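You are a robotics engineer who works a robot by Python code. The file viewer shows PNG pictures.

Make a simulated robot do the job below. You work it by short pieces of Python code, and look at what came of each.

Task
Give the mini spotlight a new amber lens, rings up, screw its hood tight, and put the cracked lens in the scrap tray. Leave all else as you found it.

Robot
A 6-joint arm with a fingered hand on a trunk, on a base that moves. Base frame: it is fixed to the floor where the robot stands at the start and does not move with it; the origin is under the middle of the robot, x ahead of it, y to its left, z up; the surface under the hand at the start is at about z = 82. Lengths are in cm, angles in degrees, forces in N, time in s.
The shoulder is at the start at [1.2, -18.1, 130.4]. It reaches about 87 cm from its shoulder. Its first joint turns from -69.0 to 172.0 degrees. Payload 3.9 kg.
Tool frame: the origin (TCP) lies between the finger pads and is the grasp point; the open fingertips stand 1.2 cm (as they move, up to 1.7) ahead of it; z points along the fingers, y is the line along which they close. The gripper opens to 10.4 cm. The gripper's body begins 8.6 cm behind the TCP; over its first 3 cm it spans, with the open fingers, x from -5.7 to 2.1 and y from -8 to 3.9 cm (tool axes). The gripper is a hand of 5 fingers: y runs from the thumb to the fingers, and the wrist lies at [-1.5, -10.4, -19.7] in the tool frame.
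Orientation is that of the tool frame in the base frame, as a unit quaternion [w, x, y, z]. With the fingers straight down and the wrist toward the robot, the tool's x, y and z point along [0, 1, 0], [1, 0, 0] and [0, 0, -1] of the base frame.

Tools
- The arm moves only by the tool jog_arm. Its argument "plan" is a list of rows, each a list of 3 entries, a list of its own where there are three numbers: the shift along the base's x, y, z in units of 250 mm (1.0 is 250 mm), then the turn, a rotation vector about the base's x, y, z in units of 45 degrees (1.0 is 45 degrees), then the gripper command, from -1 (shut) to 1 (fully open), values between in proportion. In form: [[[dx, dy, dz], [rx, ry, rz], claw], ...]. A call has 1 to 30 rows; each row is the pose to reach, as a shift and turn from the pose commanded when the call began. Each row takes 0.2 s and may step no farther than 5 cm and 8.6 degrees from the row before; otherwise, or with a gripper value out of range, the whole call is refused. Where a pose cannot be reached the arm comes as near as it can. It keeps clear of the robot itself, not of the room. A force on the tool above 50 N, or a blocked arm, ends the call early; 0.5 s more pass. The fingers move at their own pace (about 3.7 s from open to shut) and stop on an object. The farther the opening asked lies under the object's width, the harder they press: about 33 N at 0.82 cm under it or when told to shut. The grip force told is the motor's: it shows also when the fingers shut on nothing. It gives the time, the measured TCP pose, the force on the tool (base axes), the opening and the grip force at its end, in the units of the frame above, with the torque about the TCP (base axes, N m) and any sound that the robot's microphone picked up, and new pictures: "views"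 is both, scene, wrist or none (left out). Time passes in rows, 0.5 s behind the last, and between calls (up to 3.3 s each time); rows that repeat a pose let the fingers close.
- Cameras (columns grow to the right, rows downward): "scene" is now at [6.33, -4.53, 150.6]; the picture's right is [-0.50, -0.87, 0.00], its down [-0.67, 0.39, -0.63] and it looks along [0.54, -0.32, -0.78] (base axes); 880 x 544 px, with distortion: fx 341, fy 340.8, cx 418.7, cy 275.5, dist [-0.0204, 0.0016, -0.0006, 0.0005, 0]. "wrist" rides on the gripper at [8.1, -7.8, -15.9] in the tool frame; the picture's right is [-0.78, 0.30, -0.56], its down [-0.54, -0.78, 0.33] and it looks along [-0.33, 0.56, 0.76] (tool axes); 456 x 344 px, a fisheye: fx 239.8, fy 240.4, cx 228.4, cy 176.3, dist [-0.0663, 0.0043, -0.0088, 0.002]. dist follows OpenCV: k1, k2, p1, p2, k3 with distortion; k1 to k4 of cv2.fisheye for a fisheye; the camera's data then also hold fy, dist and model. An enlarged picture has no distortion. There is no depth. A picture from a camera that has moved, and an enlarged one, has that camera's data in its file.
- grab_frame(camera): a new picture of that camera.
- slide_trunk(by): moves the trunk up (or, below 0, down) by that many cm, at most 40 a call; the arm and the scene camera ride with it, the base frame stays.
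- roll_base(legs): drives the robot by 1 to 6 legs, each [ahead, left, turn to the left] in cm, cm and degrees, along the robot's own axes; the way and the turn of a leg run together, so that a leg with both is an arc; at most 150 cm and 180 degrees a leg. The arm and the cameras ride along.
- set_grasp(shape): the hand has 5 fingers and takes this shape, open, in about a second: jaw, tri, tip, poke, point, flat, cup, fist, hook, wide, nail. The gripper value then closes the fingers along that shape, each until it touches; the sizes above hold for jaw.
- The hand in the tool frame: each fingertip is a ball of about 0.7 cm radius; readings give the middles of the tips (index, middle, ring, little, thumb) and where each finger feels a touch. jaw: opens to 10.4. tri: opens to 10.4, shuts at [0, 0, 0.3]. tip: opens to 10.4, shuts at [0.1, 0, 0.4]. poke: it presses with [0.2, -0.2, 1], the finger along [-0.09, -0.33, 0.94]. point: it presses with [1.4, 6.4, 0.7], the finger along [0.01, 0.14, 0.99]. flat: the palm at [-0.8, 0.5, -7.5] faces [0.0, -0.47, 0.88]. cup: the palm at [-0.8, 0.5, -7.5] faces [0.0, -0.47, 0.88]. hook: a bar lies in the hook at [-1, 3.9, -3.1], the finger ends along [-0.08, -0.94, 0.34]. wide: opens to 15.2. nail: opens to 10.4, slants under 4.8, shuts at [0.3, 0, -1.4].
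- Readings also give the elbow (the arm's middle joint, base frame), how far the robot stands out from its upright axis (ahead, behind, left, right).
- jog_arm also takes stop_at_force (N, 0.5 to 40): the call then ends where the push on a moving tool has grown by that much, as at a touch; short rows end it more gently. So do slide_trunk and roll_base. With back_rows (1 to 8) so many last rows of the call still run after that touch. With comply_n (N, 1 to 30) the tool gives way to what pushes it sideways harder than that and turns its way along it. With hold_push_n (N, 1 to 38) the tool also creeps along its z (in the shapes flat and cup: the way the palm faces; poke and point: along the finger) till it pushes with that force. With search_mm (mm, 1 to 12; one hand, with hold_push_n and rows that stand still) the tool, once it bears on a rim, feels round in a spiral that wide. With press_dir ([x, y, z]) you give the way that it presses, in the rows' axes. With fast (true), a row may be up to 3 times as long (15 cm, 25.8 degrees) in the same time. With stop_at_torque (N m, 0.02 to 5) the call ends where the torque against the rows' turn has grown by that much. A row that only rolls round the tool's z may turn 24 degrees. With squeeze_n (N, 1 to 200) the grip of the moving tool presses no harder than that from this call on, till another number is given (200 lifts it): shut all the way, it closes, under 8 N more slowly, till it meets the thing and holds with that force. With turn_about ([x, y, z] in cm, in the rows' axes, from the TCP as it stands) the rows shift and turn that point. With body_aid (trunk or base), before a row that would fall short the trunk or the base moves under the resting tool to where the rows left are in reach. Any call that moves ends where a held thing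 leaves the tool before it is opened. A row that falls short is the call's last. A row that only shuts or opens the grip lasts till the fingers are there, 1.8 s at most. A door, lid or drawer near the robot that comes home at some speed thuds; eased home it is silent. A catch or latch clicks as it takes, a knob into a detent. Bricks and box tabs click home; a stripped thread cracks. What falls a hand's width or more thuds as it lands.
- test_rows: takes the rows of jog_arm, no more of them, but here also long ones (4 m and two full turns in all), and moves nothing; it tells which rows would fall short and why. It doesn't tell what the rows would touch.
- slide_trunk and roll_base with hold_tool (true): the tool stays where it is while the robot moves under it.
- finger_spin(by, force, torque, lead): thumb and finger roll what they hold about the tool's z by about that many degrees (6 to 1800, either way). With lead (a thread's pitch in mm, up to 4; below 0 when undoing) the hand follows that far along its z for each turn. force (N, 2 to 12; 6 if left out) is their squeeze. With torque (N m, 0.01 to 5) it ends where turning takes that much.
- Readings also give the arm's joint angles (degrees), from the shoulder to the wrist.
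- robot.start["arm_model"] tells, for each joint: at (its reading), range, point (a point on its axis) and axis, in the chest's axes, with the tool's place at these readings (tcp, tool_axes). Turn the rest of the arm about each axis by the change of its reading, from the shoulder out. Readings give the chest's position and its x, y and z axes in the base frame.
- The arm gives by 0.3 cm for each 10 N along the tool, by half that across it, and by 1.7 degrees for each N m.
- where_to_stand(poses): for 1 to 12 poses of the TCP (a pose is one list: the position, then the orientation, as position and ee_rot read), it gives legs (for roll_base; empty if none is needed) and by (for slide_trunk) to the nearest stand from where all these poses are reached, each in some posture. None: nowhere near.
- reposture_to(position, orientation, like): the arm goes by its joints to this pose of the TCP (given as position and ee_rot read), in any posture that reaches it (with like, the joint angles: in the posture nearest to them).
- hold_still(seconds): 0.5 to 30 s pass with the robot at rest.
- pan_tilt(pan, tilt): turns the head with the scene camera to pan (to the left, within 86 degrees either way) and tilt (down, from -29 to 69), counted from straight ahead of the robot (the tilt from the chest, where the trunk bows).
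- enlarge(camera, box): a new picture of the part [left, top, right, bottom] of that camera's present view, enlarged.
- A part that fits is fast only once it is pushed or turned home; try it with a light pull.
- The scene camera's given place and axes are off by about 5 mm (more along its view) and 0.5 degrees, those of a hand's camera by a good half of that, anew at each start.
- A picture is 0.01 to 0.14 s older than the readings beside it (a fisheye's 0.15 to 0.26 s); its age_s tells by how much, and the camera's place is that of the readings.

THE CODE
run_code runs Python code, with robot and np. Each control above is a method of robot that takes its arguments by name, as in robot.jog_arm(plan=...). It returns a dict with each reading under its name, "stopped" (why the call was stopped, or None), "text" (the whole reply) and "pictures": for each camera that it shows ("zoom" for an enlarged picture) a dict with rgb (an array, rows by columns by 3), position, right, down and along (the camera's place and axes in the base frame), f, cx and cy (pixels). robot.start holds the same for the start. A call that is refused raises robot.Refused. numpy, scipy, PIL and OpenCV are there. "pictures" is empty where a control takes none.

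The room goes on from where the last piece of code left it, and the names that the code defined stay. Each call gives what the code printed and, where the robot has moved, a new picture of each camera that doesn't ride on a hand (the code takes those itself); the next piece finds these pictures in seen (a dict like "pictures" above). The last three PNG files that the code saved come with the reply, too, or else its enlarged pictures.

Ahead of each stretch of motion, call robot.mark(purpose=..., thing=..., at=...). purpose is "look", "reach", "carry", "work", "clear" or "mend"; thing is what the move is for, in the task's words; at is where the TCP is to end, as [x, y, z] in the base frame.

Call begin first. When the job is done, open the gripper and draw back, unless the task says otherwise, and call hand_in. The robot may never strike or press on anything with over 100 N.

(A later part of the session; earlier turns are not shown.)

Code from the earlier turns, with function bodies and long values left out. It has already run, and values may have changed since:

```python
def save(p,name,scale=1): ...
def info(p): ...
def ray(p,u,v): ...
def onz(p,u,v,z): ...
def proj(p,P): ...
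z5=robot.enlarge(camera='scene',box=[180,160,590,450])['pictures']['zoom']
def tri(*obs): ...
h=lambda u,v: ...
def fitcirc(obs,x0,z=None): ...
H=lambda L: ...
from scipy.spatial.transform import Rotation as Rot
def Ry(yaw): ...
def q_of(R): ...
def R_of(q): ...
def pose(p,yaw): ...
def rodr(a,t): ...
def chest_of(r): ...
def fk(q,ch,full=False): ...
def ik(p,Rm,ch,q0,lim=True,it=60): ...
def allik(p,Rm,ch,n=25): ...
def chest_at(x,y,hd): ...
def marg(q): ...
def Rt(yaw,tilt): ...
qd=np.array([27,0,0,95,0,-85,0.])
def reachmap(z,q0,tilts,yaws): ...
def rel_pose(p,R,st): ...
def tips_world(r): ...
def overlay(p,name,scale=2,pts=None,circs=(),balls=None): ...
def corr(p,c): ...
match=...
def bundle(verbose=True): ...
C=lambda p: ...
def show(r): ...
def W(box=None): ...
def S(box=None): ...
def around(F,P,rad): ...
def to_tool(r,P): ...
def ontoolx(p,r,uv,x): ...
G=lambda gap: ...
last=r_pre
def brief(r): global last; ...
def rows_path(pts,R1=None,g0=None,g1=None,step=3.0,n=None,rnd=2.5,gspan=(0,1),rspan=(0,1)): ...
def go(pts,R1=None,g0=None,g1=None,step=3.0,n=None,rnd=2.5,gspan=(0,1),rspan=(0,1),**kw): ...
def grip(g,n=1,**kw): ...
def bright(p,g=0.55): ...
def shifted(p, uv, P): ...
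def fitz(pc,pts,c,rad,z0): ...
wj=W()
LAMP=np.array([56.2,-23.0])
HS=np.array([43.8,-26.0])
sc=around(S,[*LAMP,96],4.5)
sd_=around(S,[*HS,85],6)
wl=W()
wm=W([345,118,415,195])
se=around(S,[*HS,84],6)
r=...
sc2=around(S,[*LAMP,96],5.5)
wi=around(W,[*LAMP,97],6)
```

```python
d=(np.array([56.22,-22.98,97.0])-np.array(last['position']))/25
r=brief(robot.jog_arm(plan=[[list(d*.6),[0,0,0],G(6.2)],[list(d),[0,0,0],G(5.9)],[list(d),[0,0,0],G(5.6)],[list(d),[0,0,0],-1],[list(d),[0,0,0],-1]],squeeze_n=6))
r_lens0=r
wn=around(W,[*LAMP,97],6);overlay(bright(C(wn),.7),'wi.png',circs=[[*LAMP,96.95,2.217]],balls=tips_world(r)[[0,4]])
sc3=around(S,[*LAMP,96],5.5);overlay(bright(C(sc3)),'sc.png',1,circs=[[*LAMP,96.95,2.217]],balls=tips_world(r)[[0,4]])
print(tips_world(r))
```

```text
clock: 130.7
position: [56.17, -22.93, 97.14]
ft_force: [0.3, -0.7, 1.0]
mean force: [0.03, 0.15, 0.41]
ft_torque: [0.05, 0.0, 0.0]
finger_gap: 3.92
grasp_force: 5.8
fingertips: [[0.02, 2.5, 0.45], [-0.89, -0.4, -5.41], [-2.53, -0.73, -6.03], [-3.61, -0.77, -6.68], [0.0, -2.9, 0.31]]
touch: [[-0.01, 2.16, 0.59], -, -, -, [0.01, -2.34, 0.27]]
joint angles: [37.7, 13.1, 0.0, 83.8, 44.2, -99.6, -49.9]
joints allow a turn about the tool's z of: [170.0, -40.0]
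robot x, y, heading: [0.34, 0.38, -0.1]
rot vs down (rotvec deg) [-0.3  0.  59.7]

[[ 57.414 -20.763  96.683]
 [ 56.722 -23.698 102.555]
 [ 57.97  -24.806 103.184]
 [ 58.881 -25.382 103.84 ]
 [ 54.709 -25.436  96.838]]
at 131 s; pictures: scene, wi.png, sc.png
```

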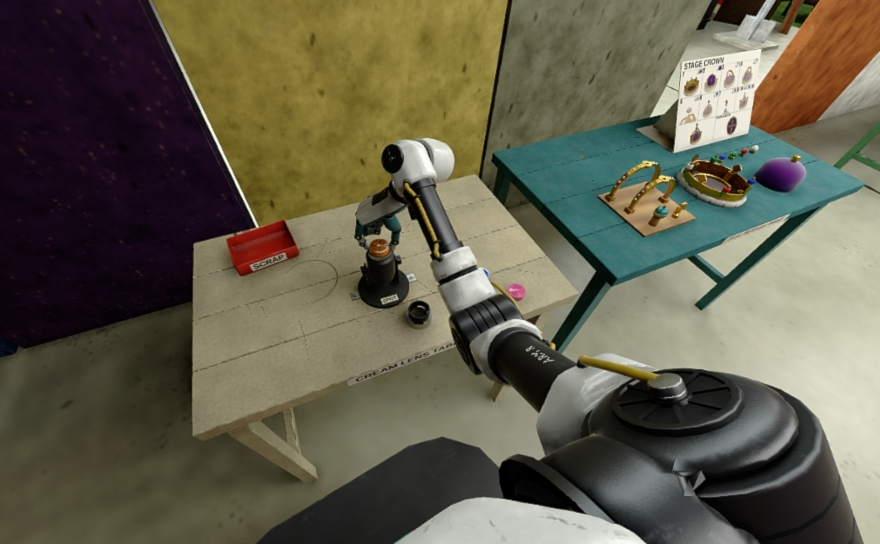

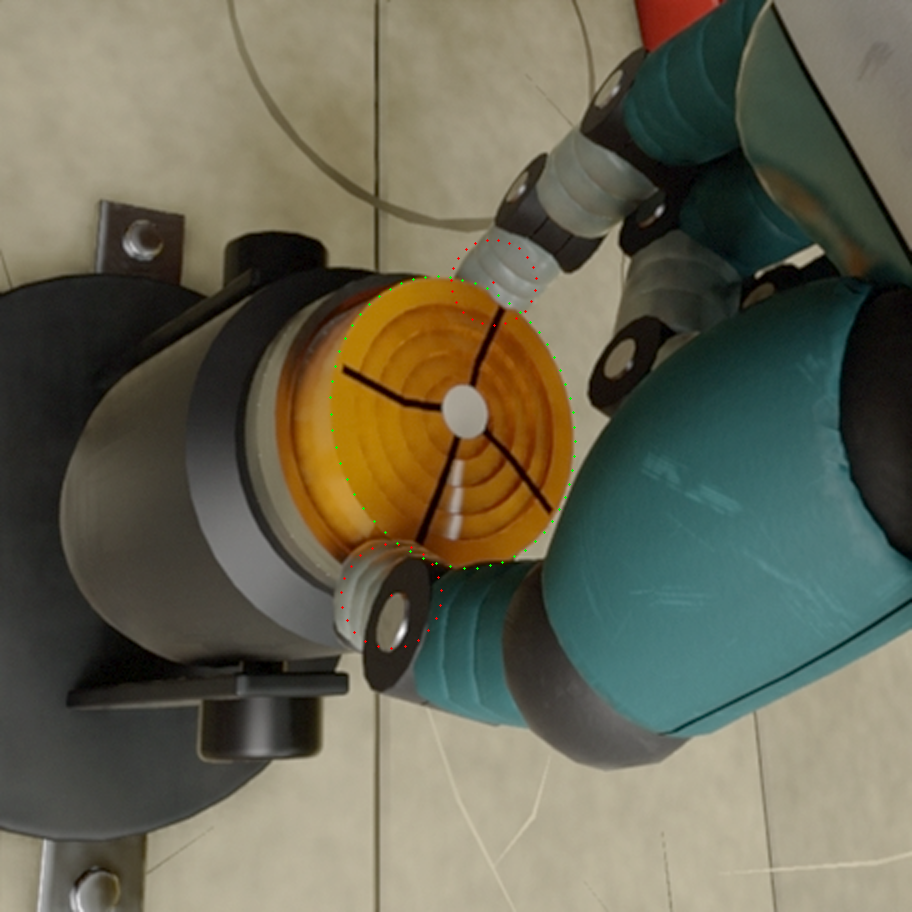

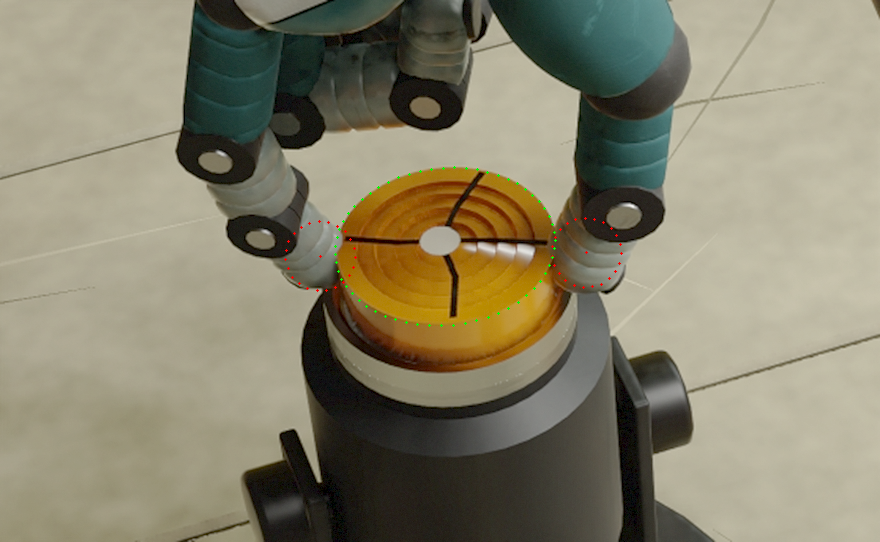

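```python
for uv in [(128,300),(118,250),(100,225),(120,370),(80,100)]:
    print('trunk edge ray',[onz(C(wl),*h(*uv),z).round(1) for z in (82,70,50,35)])
st=(14.3,-2,17);ch=chest_at(*st)
for yaw in (20,30,40): print(yaw,ik(np.array([82.8,-1.5,84.]),Ry(yaw).as_matrix(),ch,qd),robot.where_to_stand(poses=[rel_pose([82.8,-1.5,84],Ry(yaw),st)])['text'])
pre=rel_pose([81.5,-1.5,99],Ry(30),st);print(pre)
robot.mark(purpose='carry',thing='cracked lens',at=[82.8,-1.5,84.0])
r=go([[56.17,-22.93,101.3],[pre[0],pre[1],100.5]],Ry(13),None,-1,step=1.6,rspan=(0.15,1),rnd=2.0)
sc4=around(S,[*LAMP,96],5.5);overlay(bright(C(sc4)),'sc.png',1,circs=[[*LAMP,95.9,2.57]])
wo=around(W,[*LAMP,96],5);overlay(bright(C(wo),.7),'wo.png',circs=[[*LAMP,95.9,2.57]])
wp=around(W,last['position'],6);overlay(bright(C(wp),.7),'wp.png')
```

```text
trunk edge ray [array([ 30.3, -19.9,  82. ]), array([ 28.8, -14.2,  70. ]), array([26.2, -4.7, 50. ]), array([24.2,  2.4, 35. ])]
trunk edge ray [array([ 29.3, -17.4,  82. ]), array([ 27.1, -10.2,  70. ]), array([23.5,  1.8, 50. ]), array([20.8, 10.7, 35. ])]
trunk edge ray [array([ 27.9, -16.2,  82. ]), array([24.9, -8.2, 70. ]), array([19.9,  5.1, 50. ]), array([16.1, 15.1, 35. ])]
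trunk edge ray [array([ 30.3, -23. ,  82. ]), array([ 28.8, -19.2,  70. ]), array([ 26.2, -13. ,  50. ]), array([24.3, -8.3, 35. ])]
trunk edge ray [array([23.1, -7.4, 82. ]), array([17. ,  6.1, 70. ]), array([ 6.9, 28.5, 50. ]), array([-0.7, 45.3, 35. ])]
20 (array([ 41.664,  -3.162,   0.   ,  47.202,  -1.725, -51.463,  -1.086]), np.float64(0.0006372055966350648)) legs: []
by: -20.0
30 (array([ 43.128,  -1.268,   0.   ,  46.381,   8.169, -53.032, -15.237]), np.float64(0.001044694521087417)) legs: []
by: -20.0
40 (array([ 45.808,   0.598,   0.   ,  43.057,  17.415, -54.966, -29.046]), np.float64(0.0030813573923888986)) legs: [[7.5, 0.0, 0.0]]
by: -10.0
[64.74986545307736, -18.789226179386397, 99.0, 0.0, 0.6225146366376197, 0.7826081568524139, 0.0]
clock: 133.9
position: [64.64, -18.79, 100.42]
ft_force: [0.7, 0.3, -0.5]
ft_torque: [-0.02, 0.01, 0.0]
finger_gap: 3.77
grasp_force: 5.7
fingertips: [[0.02, 2.5, 0.45], [-0.91, -0.37, -5.75], [-2.5, -0.52, -6.5], [-3.76, -0.52, -7.1], [0.0, -2.9, 0.31]]
touch: [[0.01, 1.96, 0.36], -, -, -, [-0.04, -2.3, 0.28]]
joint angles: [44.5, -2.6, 0.0, 75.3, 5.1, -82.9, -10.9]
joints allow a turn about the tool's z of: [100.0, -60.0]
robot x, y, heading: [0.34, 0.38, -0.1]
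rot vs down (rotvec deg) [ 0.   0.2 13.1]
at 134 s; pictures: scene, sc.png, wo.png, wp.png
```

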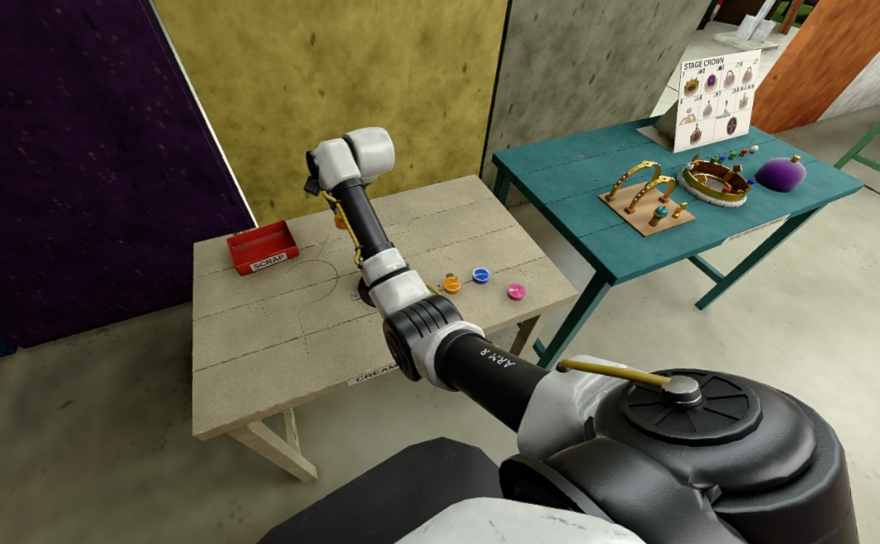

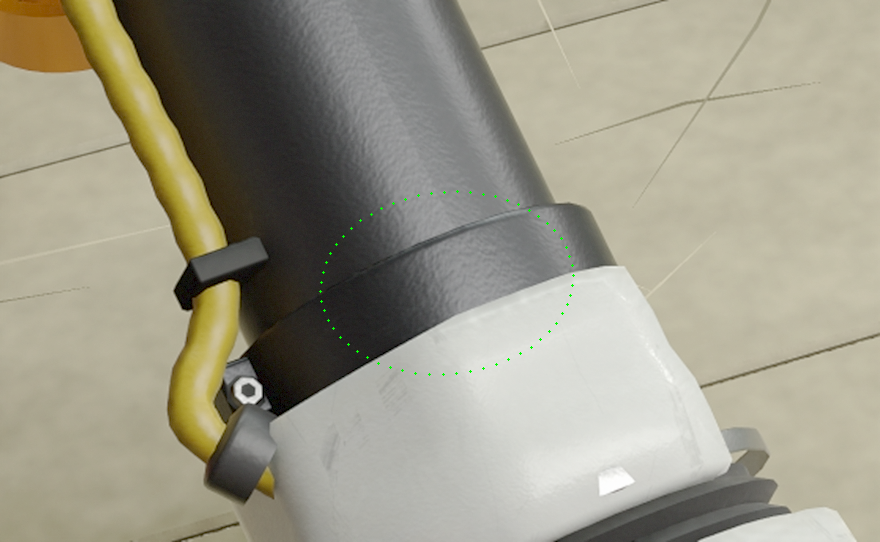

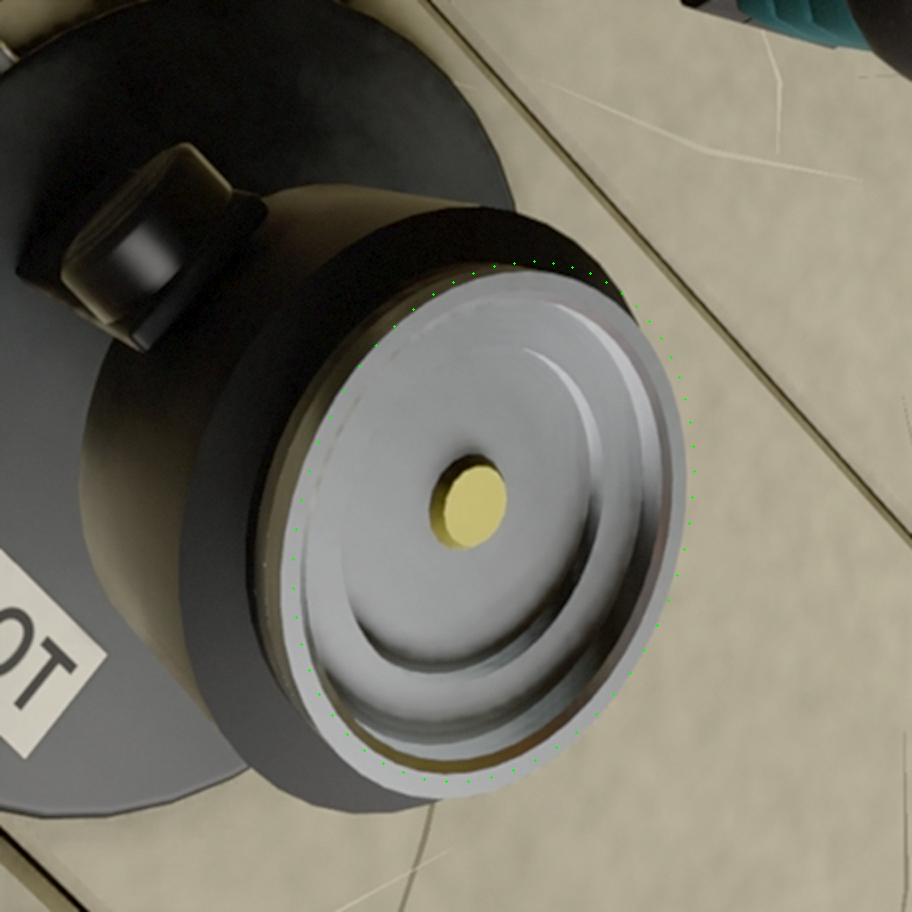

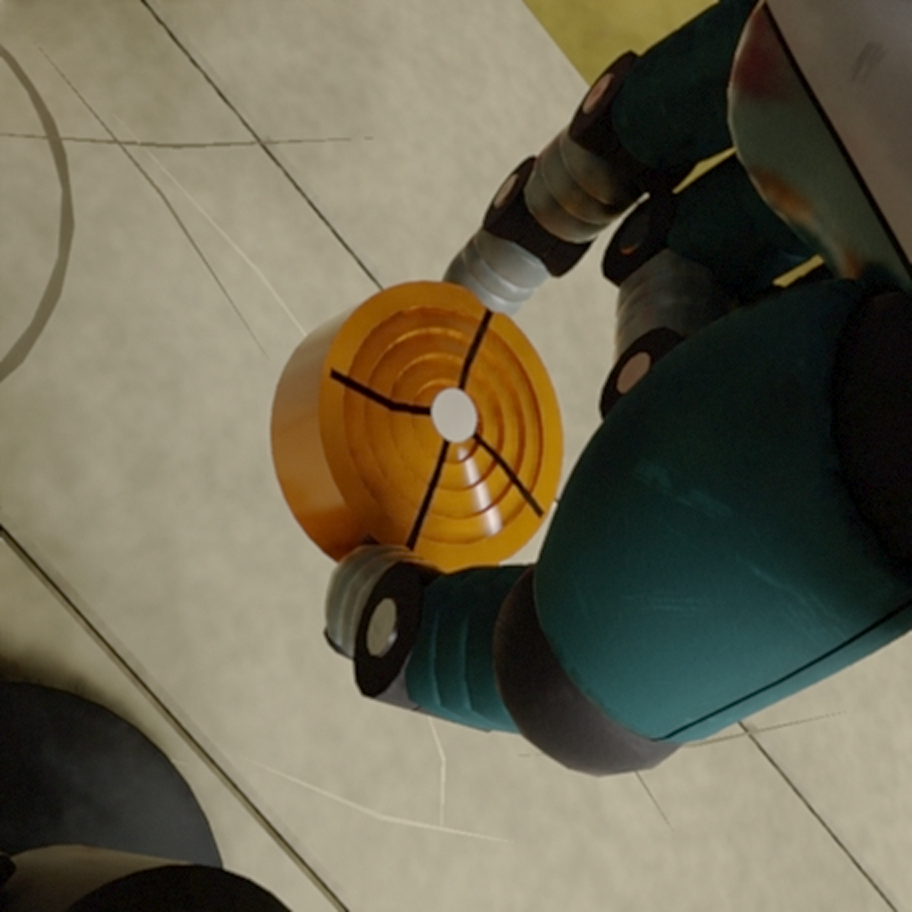

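```python
e1=onz(C(z5),81,513,81.9);e2=onz(C(z5),797,249,81.9);t=(e1-e2)[:2];t/=np.linalg.norm(t);nrm=np.array([t[1],-t[0]]);print(e1,e2,nrm,(e1[:2]-[0.34,0.38])@nrm)
for p,L in [(wl,[(150,340),(118,300),(110,255),(88,222),(78,200),(76,130),(80,70)]),(wj,[(104,200),(106,140),(112,80),(122,20)])]:
  for uv in L:
    pc=C(p);d=ray(pc,*h(*uv));o=pc['position']-[0.34,0.38,0];s=-(o[:2]@d[:2])/(d[:2]@d[:2]);P=o+s*d
    print(uv,'tangent',P.round(1),'radius',np.linalg.norm(P[:2]).round(1))
for st in [(14.3,-2,17),(13,-1,19),(12,0,20),(11,1,22)]:
    pp=rel_pose([82.6,-2,83.6],Ry(30),st)
    rows=rows_path([pp[:3]],R_of(pp[3:]),None,-1)
    print(st,np.array(st[:2])@nrm,ik(np.array([82.6,-2,83.6]),Ry(30).as_matrix(),chest_at(*st),qd),robot.test_rows(plan=rows)['text'])
    hd=np.radians(st[2]);print('leg gap',(np.array([44.3,19.1])-st[:2])@[np.cos(hd),np.sin(hd)]-28.4)
```

```text
[42.43  24.252 81.9  ] [ 30.276 -64.235  81.9  ] [ 0.991 -0.136] 38.45005733387371
(150, 340) tangent [27.1  4.3 13.8] radius 27.4
(118, 300) tangent [20.6  6.8 24.7] radius 21.7
(110, 255) tangent [20.   6.9 39.3] radius 21.2
(88, 222) tangent [16.6  7.2 46.8] radius 18.1
(78, 200) tangent [15.4  7.2 51.6] radius 16.9
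(76, 130) tangent [15.5  7.2 64.2] radius 17.1
(80, 70) tangent [15.7  7.2 72.8] radius 17.2
(104, 200) tangent [13.9 11.  46.6] radius 17.7
(106, 140) tangent [14.  11.  61.4] radius 17.8
(112, 80) tangent [14.  11.  73.1] radius 17.8
(122, 20) tangent [13.8 11.  83.1] radius 17.6
(14.3, -2, 17) 14.439139148981328 (array([ 42.352,  -0.84 ,   0.   ,  47.083,   8.706, -53.005, -15.627]), np.float64(0.0008905379751924981)) every row is in reach
fingertips at the last pose, as now bent (base frame): [[68.2, -19.0, 83.1], [65.6, -20.5, 89.3], [65.8, -22.1, 90.0], [66.1, -23.3, 90.6], [62.9, -20.2, 83.2]]
leg gap 6.458185648540805
(13, -1, 19) 13.01515497028935 (array([ 43.343,   2.514,   0.   ,  45.29 ,  11.52 , -52.295, -16.212]), np.float64(0.0014271940548366239)) every row is in reach
fingertips at the last pose, as now bent (base frame): [[68.3, -22.7, 83.1], [65.8, -24.1, 89.3], [65.9, -25.7, 90.0], [66.1, -26.9, 90.6], [63.0, -23.7, 83.2]]
leg gap 7.738651320847467
(12, 0, 20) 11.888380299074228 (array([ 44.665,   4.75 ,   0.   ,  42.817,  13.757, -51.359, -17.348]), np.float64(0.0026467337821706304)) every row is in reach
fingertips at the last pose, as now bent (base frame): [[68.5, -25.2, 83.1], [65.9, -26.5, 89.3], [66.0, -28.1, 90.0], [66.2, -29.3, 90.6], [63.2, -26.1, 83.2]]
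leg gap 8.484656388905115
(11, 1, 22) 10.761605627859106 (array([ 44.824,   7.993,   0.   ,  42.108,  16.442, -51.088, -17.991]), np.float64(0.003259563084266409)) every row is in reach
fingertips at the last pose, as now bent (base frame): [[68.1, -28.8, 83.1], [65.5, -30.1, 89.3], [65.5, -31.7, 90.0], [65.7, -32.9, 90.6], [62.8, -29.6, 83.2]]
leg gap 9.25560169790203
at 134 s; pictures: scene
```

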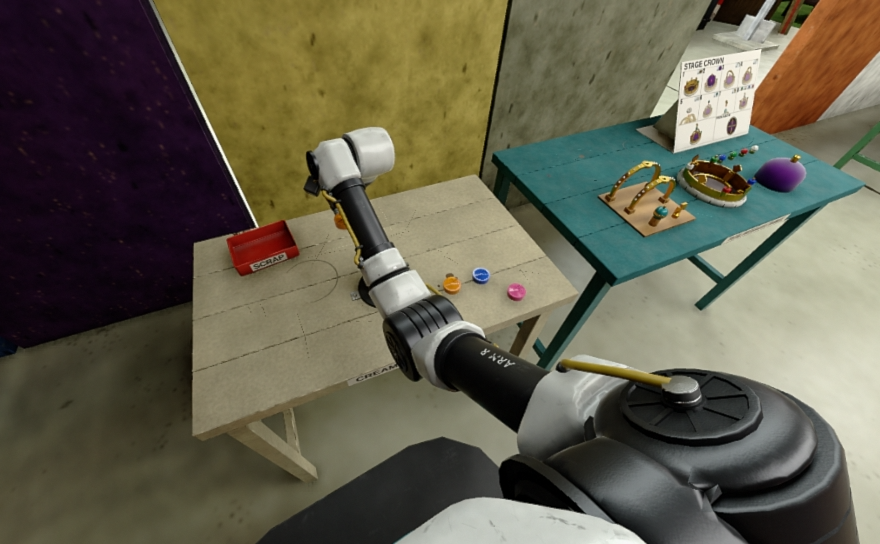

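```python
robot.mark(purpose='carry',thing='cracked lens',at=[82.8,-1.5,84.0])
r=brief(robot.roll_base(legs=[[12.4,-3.8,17.5]]))
TR=np.array([tri(*[(C(p),*uv) for p,uv in m[0]])[0] for m in match[10:14]]);print(TR)
wq=around(W,[83,0,84],13);overlay(bright(C(wq),.7),'wq.png',pts=TR)
sq=around(S,[83,0,84],13);overlay(bright(C(sq),.7),'sq.png',1,pts=TR)
```

```text
clock: 136.1
position: [80.03, -0.63, 100.29]
ft_force: [-0.4, 0.9, 0.0]
ft_torque: [-0.03, 0.02, 0.0]
finger_gap: 3.78
grasp_force: 5.9
fingertips: [[0.02, 2.5, 0.45], [-0.91, -0.37, -5.75], [-2.5, -0.35, -6.48], [-3.71, -0.55, -7.0], [0.0, -2.9, 0.31]]
touch: [[0.07, 2.03, 0.39], -, -, -, [-0.02, -2.35, 0.32]]
joint angles: [44.4, -2.6, 0.0, 75.4, 5.1, -83.1, -10.9]
robot x, y, heading: [12.22, -1.95, 17.1]
rot vs down (rotvec deg) [-0.1  0.1 30.3]

[[88.766  7.882 85.893]
 [88.601 -7.777 86.141]
 [77.871 -7.688 85.573]
 [77.499  7.835 85.93 ]]
at 136 s; pictures: scene, wq.png, sq.png
```

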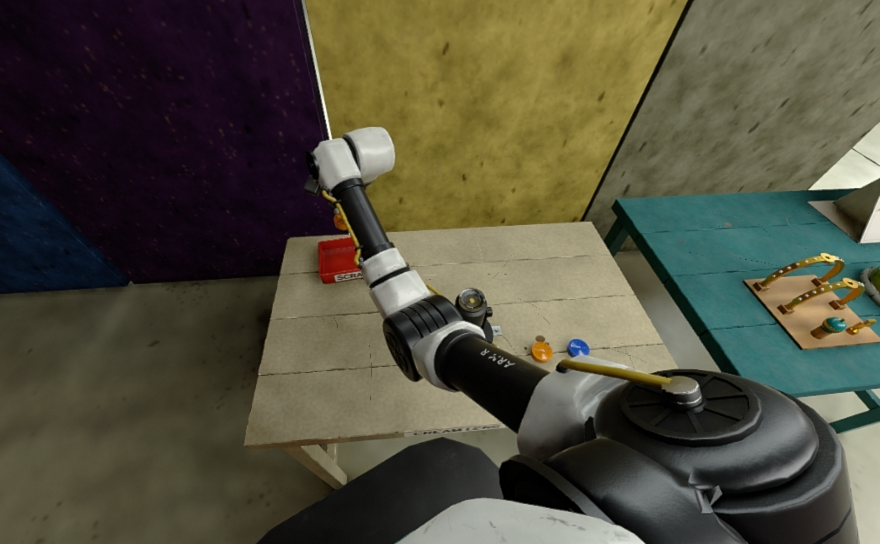

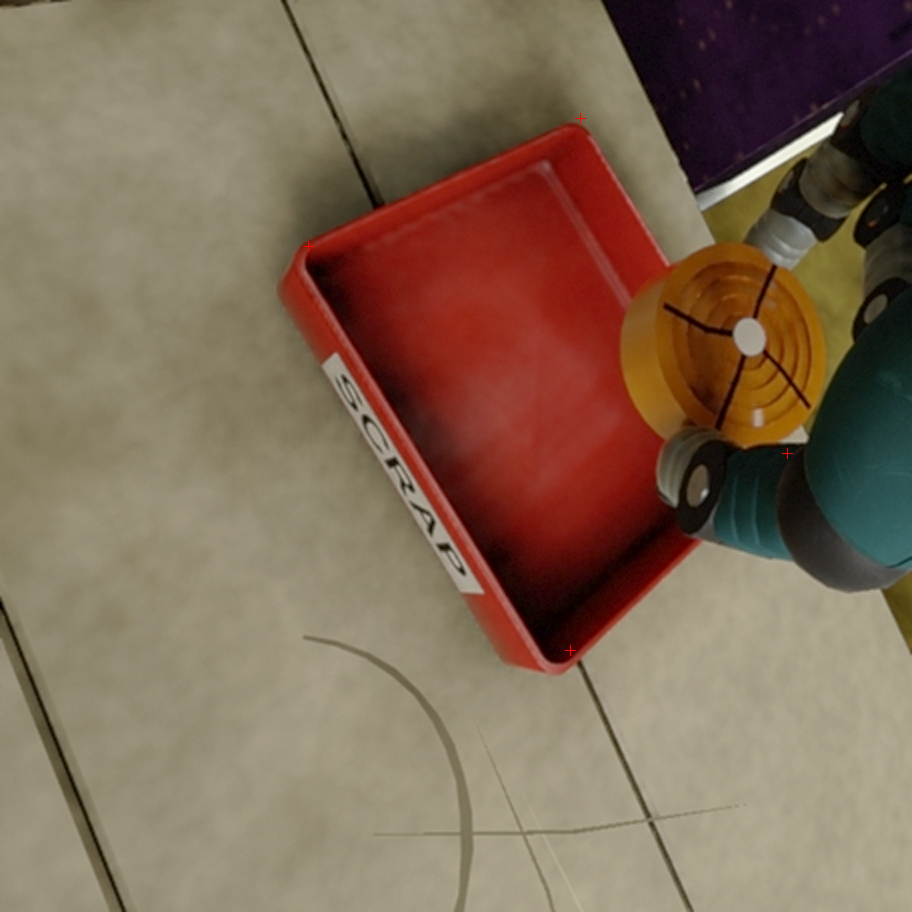

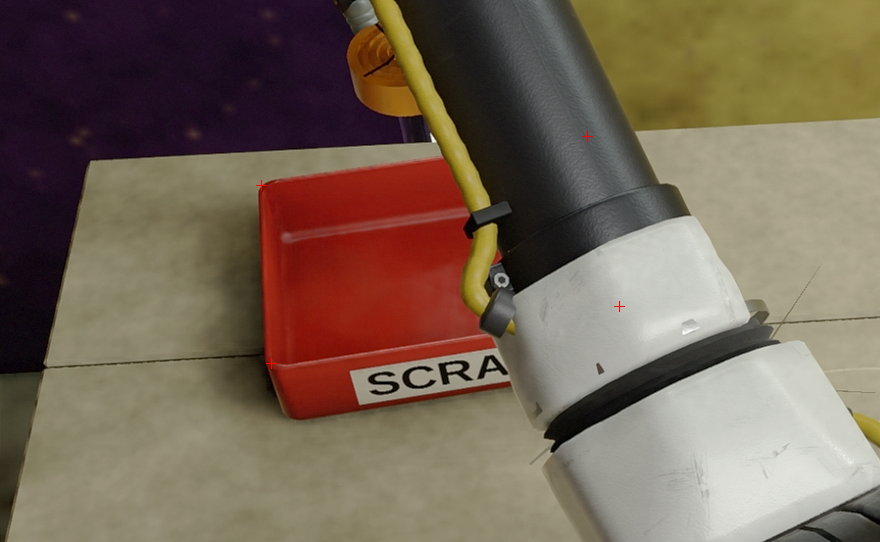

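```python
robot.mark(purpose='carry',thing='cracked lens',at=[82.6,-2,83.9])
r=go([[82.5,-2,92],[82.6,-2,84.9]],Ry(30),None,-1,step=2.6,rnd=4)
r=brief(robot.jog_arm(plan=[[[0,0,-k/25],[0,0,0],-1] for k in (0.35,0.6,0.8,1.0,1.2,1.4,1.6)],stop_at_force=2))
wq=around(W,last['position'],9);overlay(bright(C(wq),.7),'wq.png',pts=TR)
```

```text
clock: 139.0
position: [82.6, -1.9, 84.97]
ft_force: [-1.3, 0.6, -1.0]
ft_torque: [0.03, -0.03, -0.01]
finger_gap: 3.77
grasp_force: 5.9
fingertips: [[0.02, 2.5, 0.45], [-0.91, -0.37, -5.75], [-2.5, -0.35, -6.48], [-3.71, -0.55, -7.0], [0.0, -2.9, 0.31]]
touch: [[0.07, 2.0, 0.46], -, -, -, [0.0, -2.27, 0.23]]
joint angles: [44.7, 0.1, 0.0, 45.9, 9.6, -54.2, -16.3]
joints allow a turn about the tool's z of: [60.0, -20.0]
robot x, y, heading: [12.2, -1.95, 17.1]
rot vs down (rotvec deg) [-0.1  0.1 30.3]

clock: 140.9
position: [82.54, -1.96, 84.01]
ft_force: [0.3, -0.2, 0.8]
ft_torque: [0.03, -0.01, -0.01]
finger_gap: 3.78
grasp_force: 5.8
fingertips: [[0.02, 2.5, 0.45], [-0.91, -0.37, -5.75], [-2.5, -0.35, -6.48], [-3.71, -0.55, -7.0], [0.0, -2.9, 0.31]]
touch: [[0.08, 2.0, 0.38], -, -, -, [-0.01, -2.22, 0.32]]
joint angles: [44.7, 0.1, 0.0, 44.0, 9.8, -52.4, -16.7]
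joints allow a turn about the tool's z of: [60.0, -20.0]
robot x, y, heading: [12.2, -1.95, 17.1]
stopped in row 7: the force on the tool changed by as much as was asked; the commanded pose now lies on the row's line, as far along as the tool got
rot vs down (rotvec deg) [ 0.   0.  30.3]
at 141 s; pictures: scene, wq.png
```

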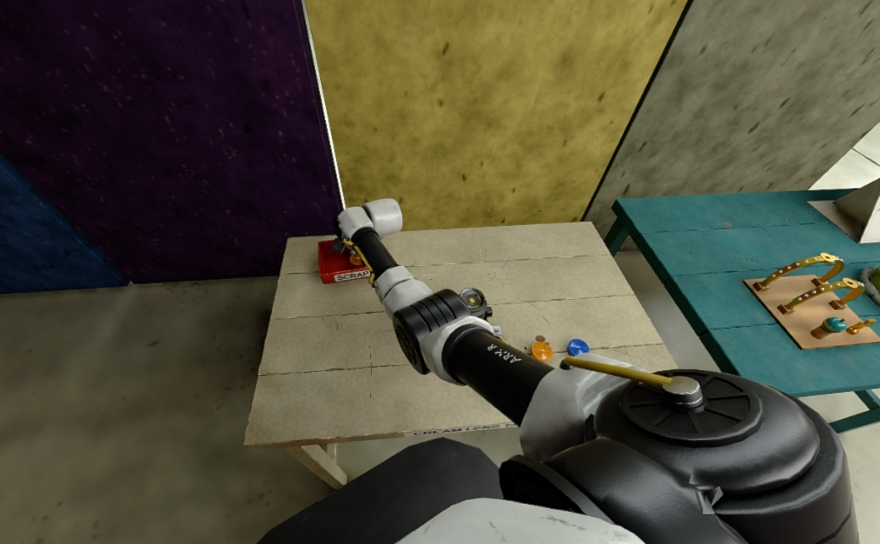

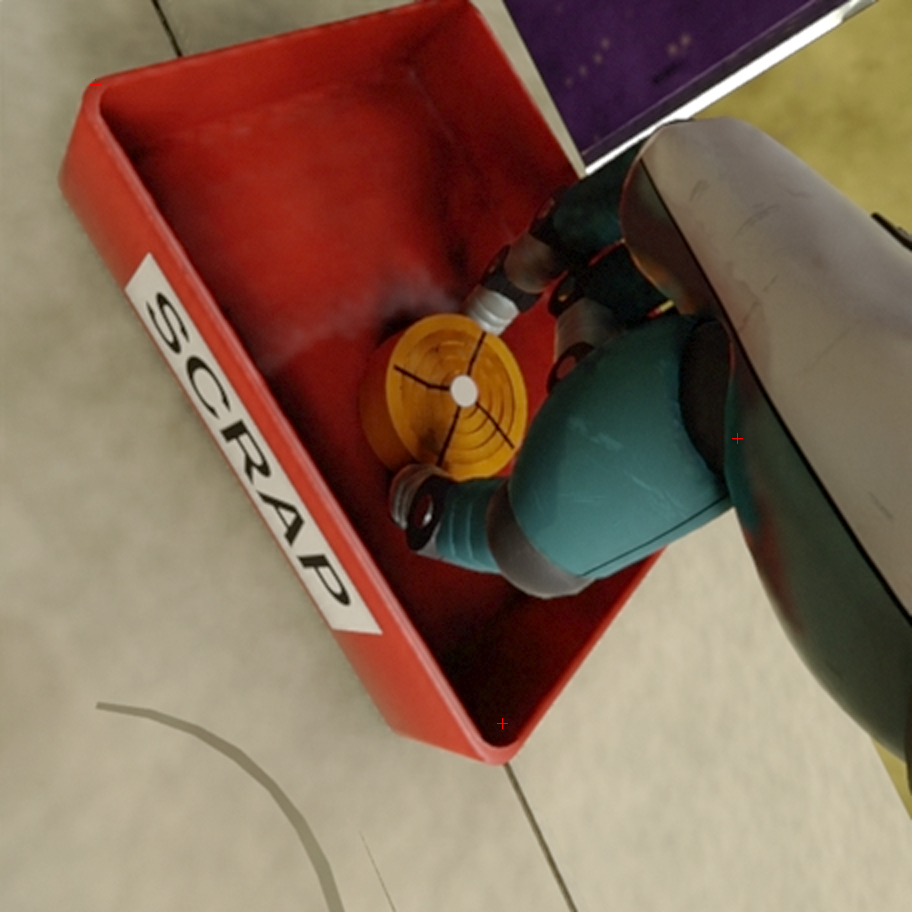

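```python
robot.mark(purpose='clear',thing='cracked lens',at=[78,-6,100.5])
r=grip(G(5.4))
r=go([[82.54,-1.96,90],[78,-6,100.5]],Ry(36),G(5.4),G(6.4),step=3.2,rnd=3,gspan=(0.5,0.8),rspan=(0.35,1))
wq=around(W,[83,0,84],11);overlay(bright(C(wq),.7),'wq.png',pts=TR)
AMB=np.array([47.62,-37.74])
robot.mark(purpose='reach',thing='new amber lens',at=[47.7,-37.6,83.6])
x,y,hd=last['robot x, y, heading'];th=np.radians(-0.1-hd)
dv=Rot.from_euler('z',-hd,degrees=True).apply([0.34-x,0.38-y,0])[:2]
V=np.array([[np.sin(th),-(1-np.cos(th))],[1-np.cos(th),np.sin(th)]])/th
leg=list(np.linalg.solve(V,dv))+[np.degrees(th)];print(leg)
r=brief(robot.roll_base(legs=[[float(a) for a in leg]]))
sr=around(S,[*AMB,83],6);overlay(bright(C(sr),.7),'sr.png',1,circs=[[*AMB,83.48,2.217]])
wr=around(W,[*LAMP,96],5);overlay(bright(C(wr),.7),'wr.png',circs=[[*LAMP,95.9,2.57]])
```

```text
clock: 142.2
position: [82.53, -1.93, 84.0]
ft_force: [0.0, 0.1, -0.3]
mean force: [0.15, 0.09, 0.25]
ft_torque: [-0.01, 0.0, 0.02]
finger_gap: 5.46
grasp_force: 0.1
fingertips: [[-0.1, 3.4, 0.35], [-0.93, -0.53, -4.83], [-2.53, -0.7, -5.69], [-3.69, -0.82, -6.43], [0.0, -3.51, 0.35]]
joint angles: [44.8, 0.1, 0.0, 43.9, 9.8, -52.4, -16.7]
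joints allow a turn about the tool's z of: [60.0, -20.0]
robot x, y, heading: [12.2, -1.95, 17.1]
rot vs down (rotvec deg) [-0.1  0.1 30.3]

clock: 144.6
position: [78.16, -5.94, 100.43]
ft_force: [0.6, -0.4, 0.7]
ft_torque: [0.02, 0.01, -0.04]
finger_gap: 6.47
grasp_force: 0.0
fingertips: [[-0.01, 3.94, 0.29], [-0.87, -0.41, -4.65], [-2.52, -0.78, -5.47], [-3.56, -0.88, -6.17], [0.01, -3.99, 0.33]]
joint angles: [39.6, 5.6, 0.0, 85.1, 16.7, -88.5, -15.8]
joints allow a turn about the tool's z of: [130.0, -70.0]
robot x, y, heading: [12.2, -1.95, 17.1]
rot vs down (rotvec deg) [ 0.2 -0.3 35.9]

[np.float64(-11.428195829543927), np.float64(4.0727020197229375), np.float64(-17.200000000000003)]
clock: 146.7
position: [62.49, -22.59, 100.46]
ft_force: [1.0, -0.3, 1.0]
ft_torque: [-0.01, -0.03, 0.01]
finger_gap: 6.47
grasp_force: 0.1
fingertips: [[-0.01, 3.94, 0.29], [-0.87, -0.41, -4.65], [-2.52, -0.78, -5.47], [-3.56, -0.88, -6.17], [0.01, -3.99, 0.33]]
joint angles: [39.6, 5.5, 0.0, 85.0, 16.6, -88.5, -15.8]
robot x, y, heading: [1.09, 0.63, 0.0]
rot vs down (rotvec deg) [ 0.1 -0.1 18.7]
at 147 s; pictures: scene, wq.png, sr.png, wr.png
```

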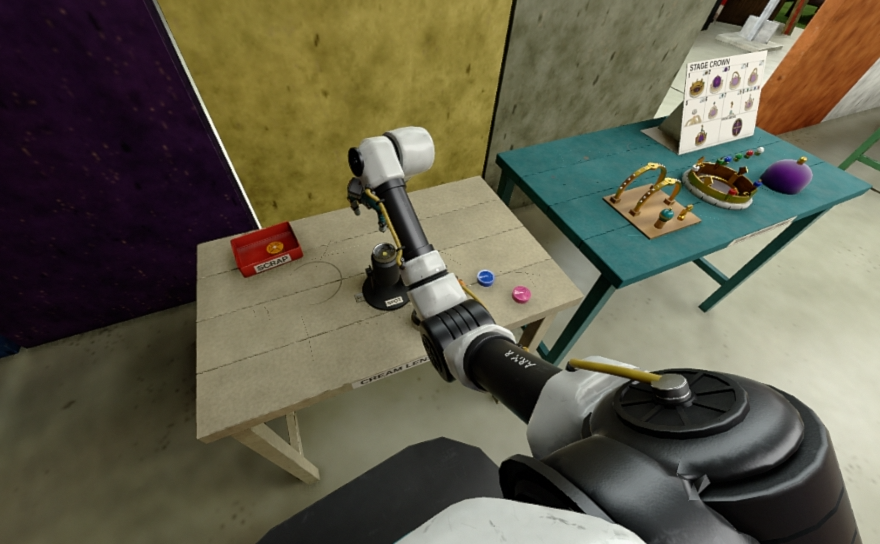

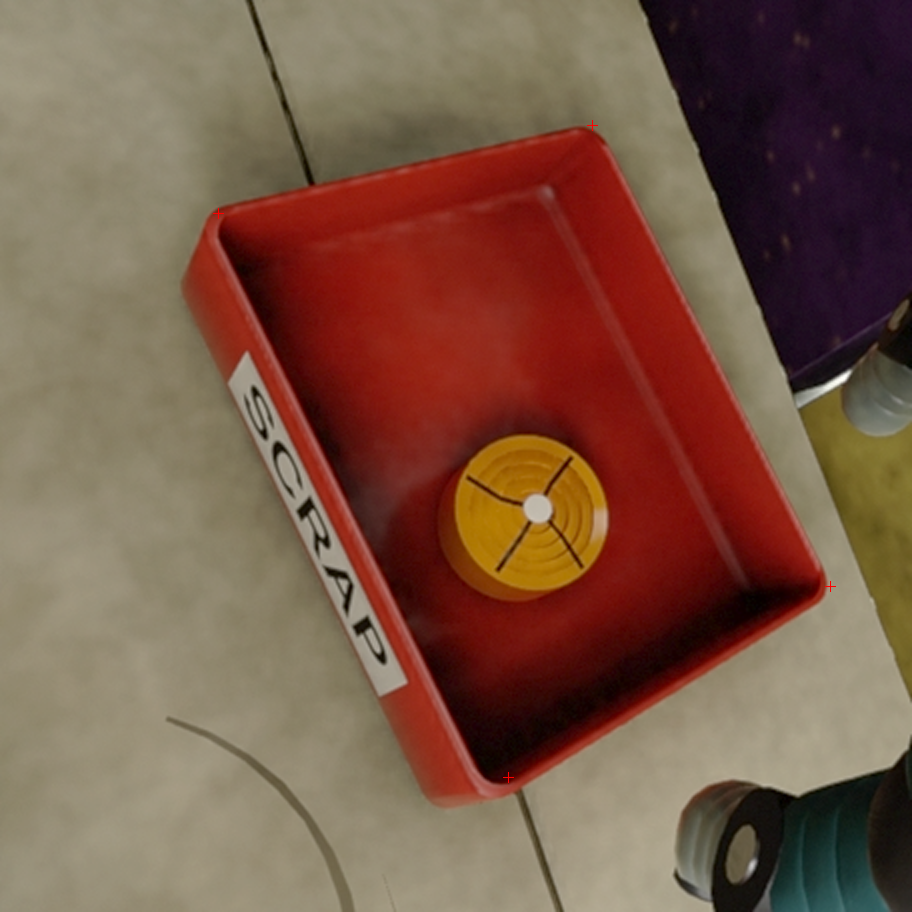

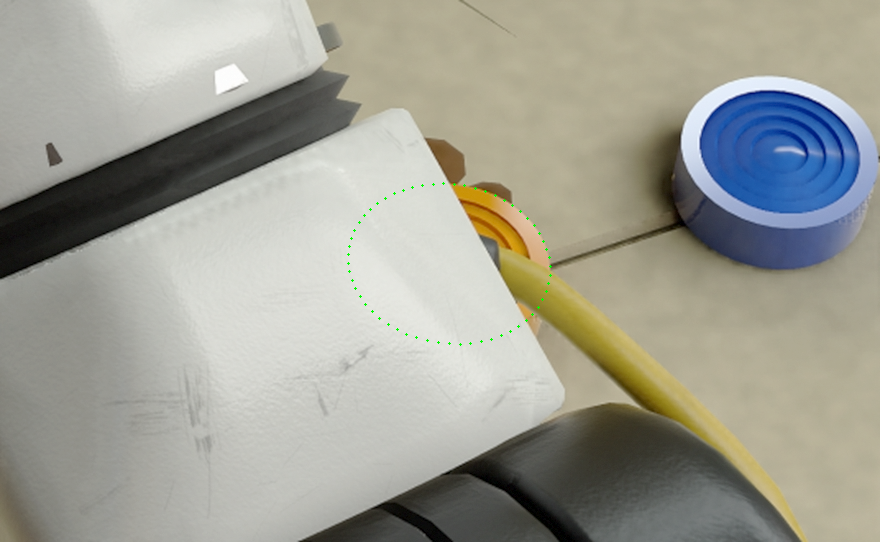

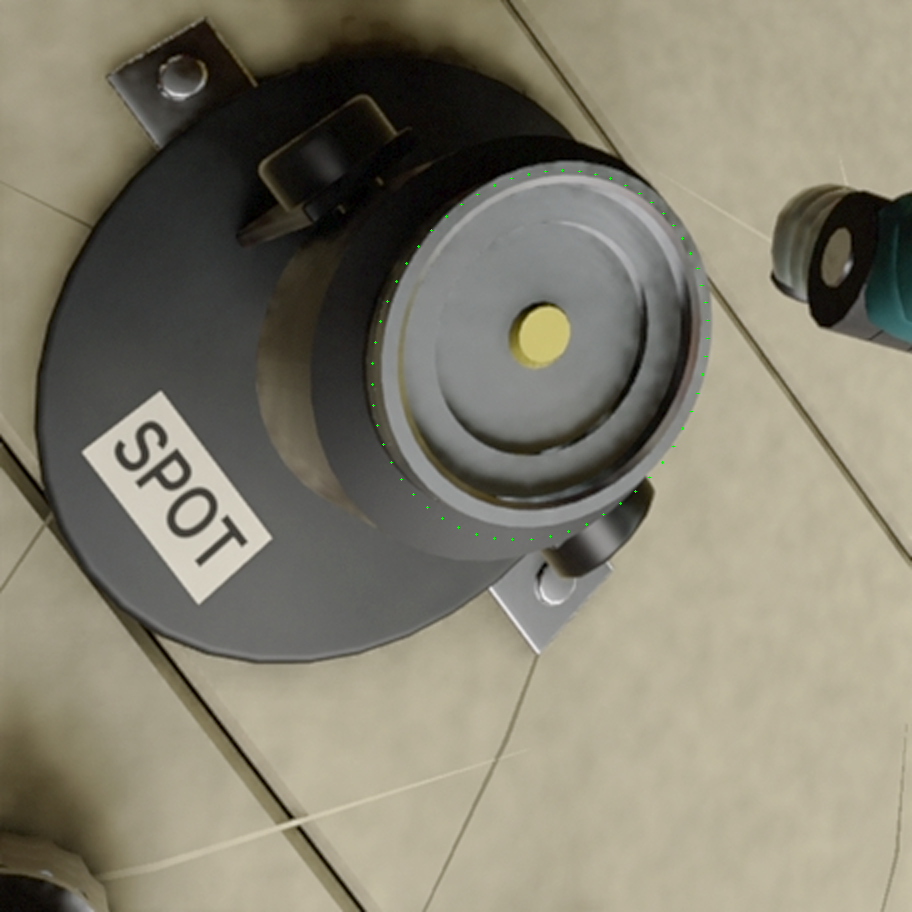

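```python
robot.mark(purpose='reach',thing='new amber lens',at=[47.7,-37.6,83.6])
r=go([[50,-35.2,100],[47.68,-37.62,92],[47.68,-37.62,84.3]],Ry(60),None,G(6.4),step=3.0,rnd=5,rspan=(0,0.8))
sr=around(S,[*AMB,83],6);overlay(bright(C(sr),.7),'sr.png',1,circs=[[*AMB,83.48,2.217]],balls=tips_world(r)[[0,4]])
ws=around(W,[*AMB,83.5],6);overlay(bright(C(ws),.7),'ws.png',circs=[[*AMB,83.48,2.217]],balls=tips_world(r)[[0,4]])
print(tips_world(r))
```

```text
clock: 150.4
position: [47.66, -37.65, 84.04]
ft_force: [-0.3, 0.6, 0.2]
ft_torque: [-0.01, 0.01, 0.01]
finger_gap: 6.47
grasp_force: 0.0
fingertips: [[-0.01, 3.94, 0.29], [-0.87, -0.41, -4.65], [-2.52, -0.78, -5.47], [-3.56, -0.88, -6.17], [0.01, -3.99, 0.33]]
joint angles: [18.9, 35.1, 0.0, 77.4, 67.4, -83.0, -66.5]
joints allow a turn about the tool's z of: [230.0, -60.0]
robot x, y, heading: [1.1, 0.63, 0.0]
rot vs down (rotvec deg) [ 0.3  0.  60. ]

[[ 49.639 -34.242  83.761]
 [ 48.221 -38.463  88.685]
 [ 49.467 -39.613  89.495]
 [ 50.32  -40.223  90.19 ]
 [ 45.654 -41.098  83.699]]
at 150 s; pictures: scene, sr.png, ws.png
```

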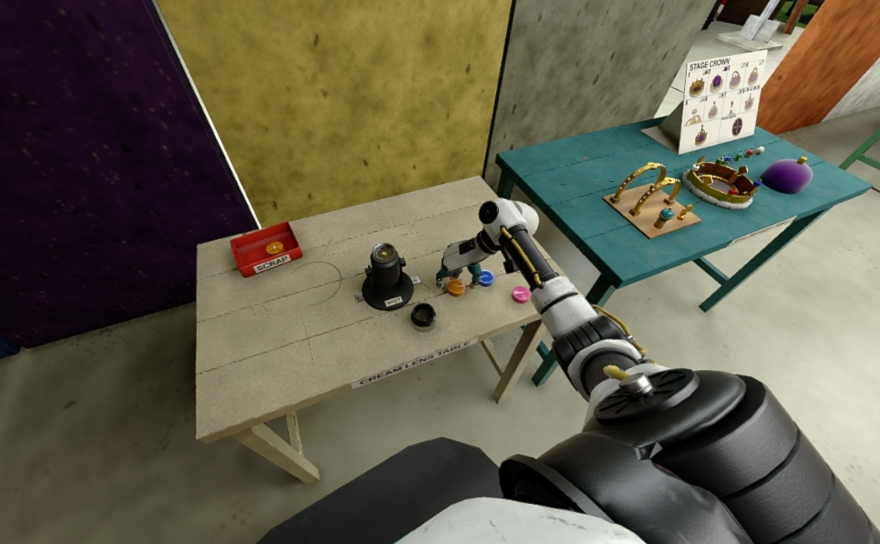

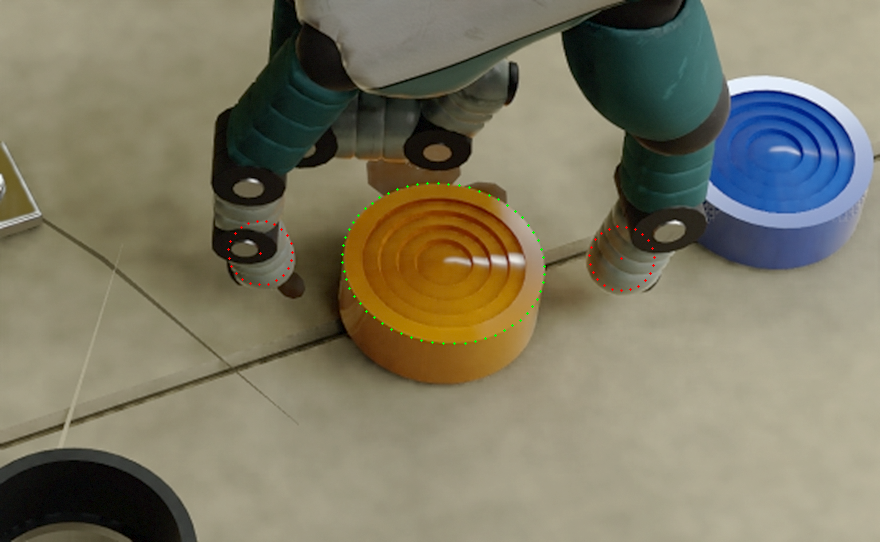

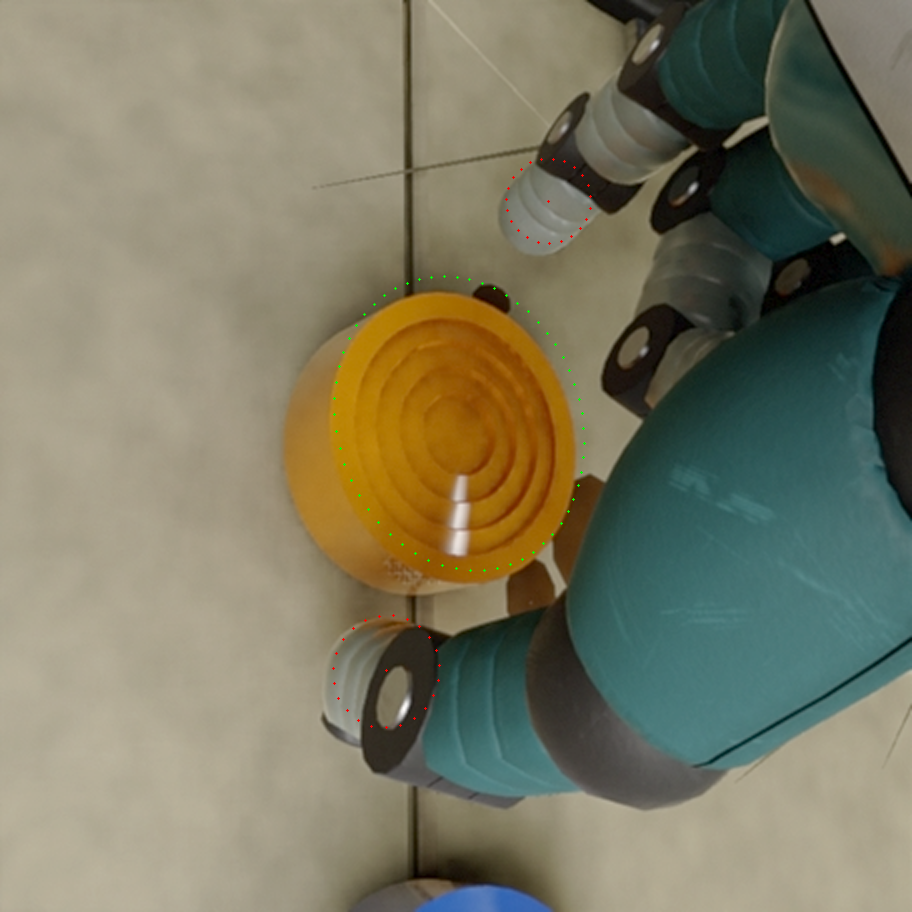

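```python
cw=fitcirc([(C(ws),H([(330,420),(440,292),(576,450),(468,583),(362,325),(535,340),(365,530),(548,540)]))],[47,-37,83.48,2.2],z=83.48)[0];print(cw)
tgt=np.r_[(cw[:2]+AMB)/2+0.12*np.array([.5,.87]),83.55];print(tgt)
d=(tgt-np.array(last['position']))/25
r=brief(robot.jog_arm(plan=[[list(d*.6),[0,0,0],G(6.2)],[list(d),[0,0,0],G(5.9)],[list(d),[0,0,0],G(5.6)],[list(d),[0,0,0],-1],[list(d),[0,0,0],-1]],squeeze_n=6))
r_lens1=r
ws=around(W,[*AMB,83.5],6);overlay(bright(C(ws),.7),'ws.png',circs=[[*AMB,83.48,2.217]],balls=tips_world(r)[[0,4]])
sn=around(S,[*LAMP,96],4.5);overlay(bright(C(sn),.7),'sn.png',1,circs=[[*LAMP,95.9,2.57]])
```

```text
[ 47.462 -37.947  83.48    2.172]
[ 47.601 -37.739  83.55 ]
clock: 152.5
position: [47.51, -37.78, 83.77]
ft_force: [-0.4, -0.5, -0.1]
mean force: [-0.2, -0.14, 0.07]
ft_torque: [0.01, 0.0, -0.02]
finger_gap: 3.93
grasp_force: 6.3
fingertips: [[0.06, 2.64, 0.32], [-0.9, -0.43, -5.44], [-2.51, -0.74, -6.2], [-3.66, -0.76, -6.66], [0.04, -2.89, 0.37]]
touch: [[0.03, 2.16, 0.37], -, -, -, [0.06, -2.24, 0.3]]
joint angles: [18.8, 35.0, 0.0, 77.0, 67.4, -82.7, -67.1]
joints allow a turn about the tool's z of: [230.0, -50.0]
robot x, y, heading: [1.1, 0.63, 0.0]
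rot vs down (rotvec deg) [ 0.1 -0.1 59.8]
at 152 s; pictures: scene, ws.png, sn.png
```

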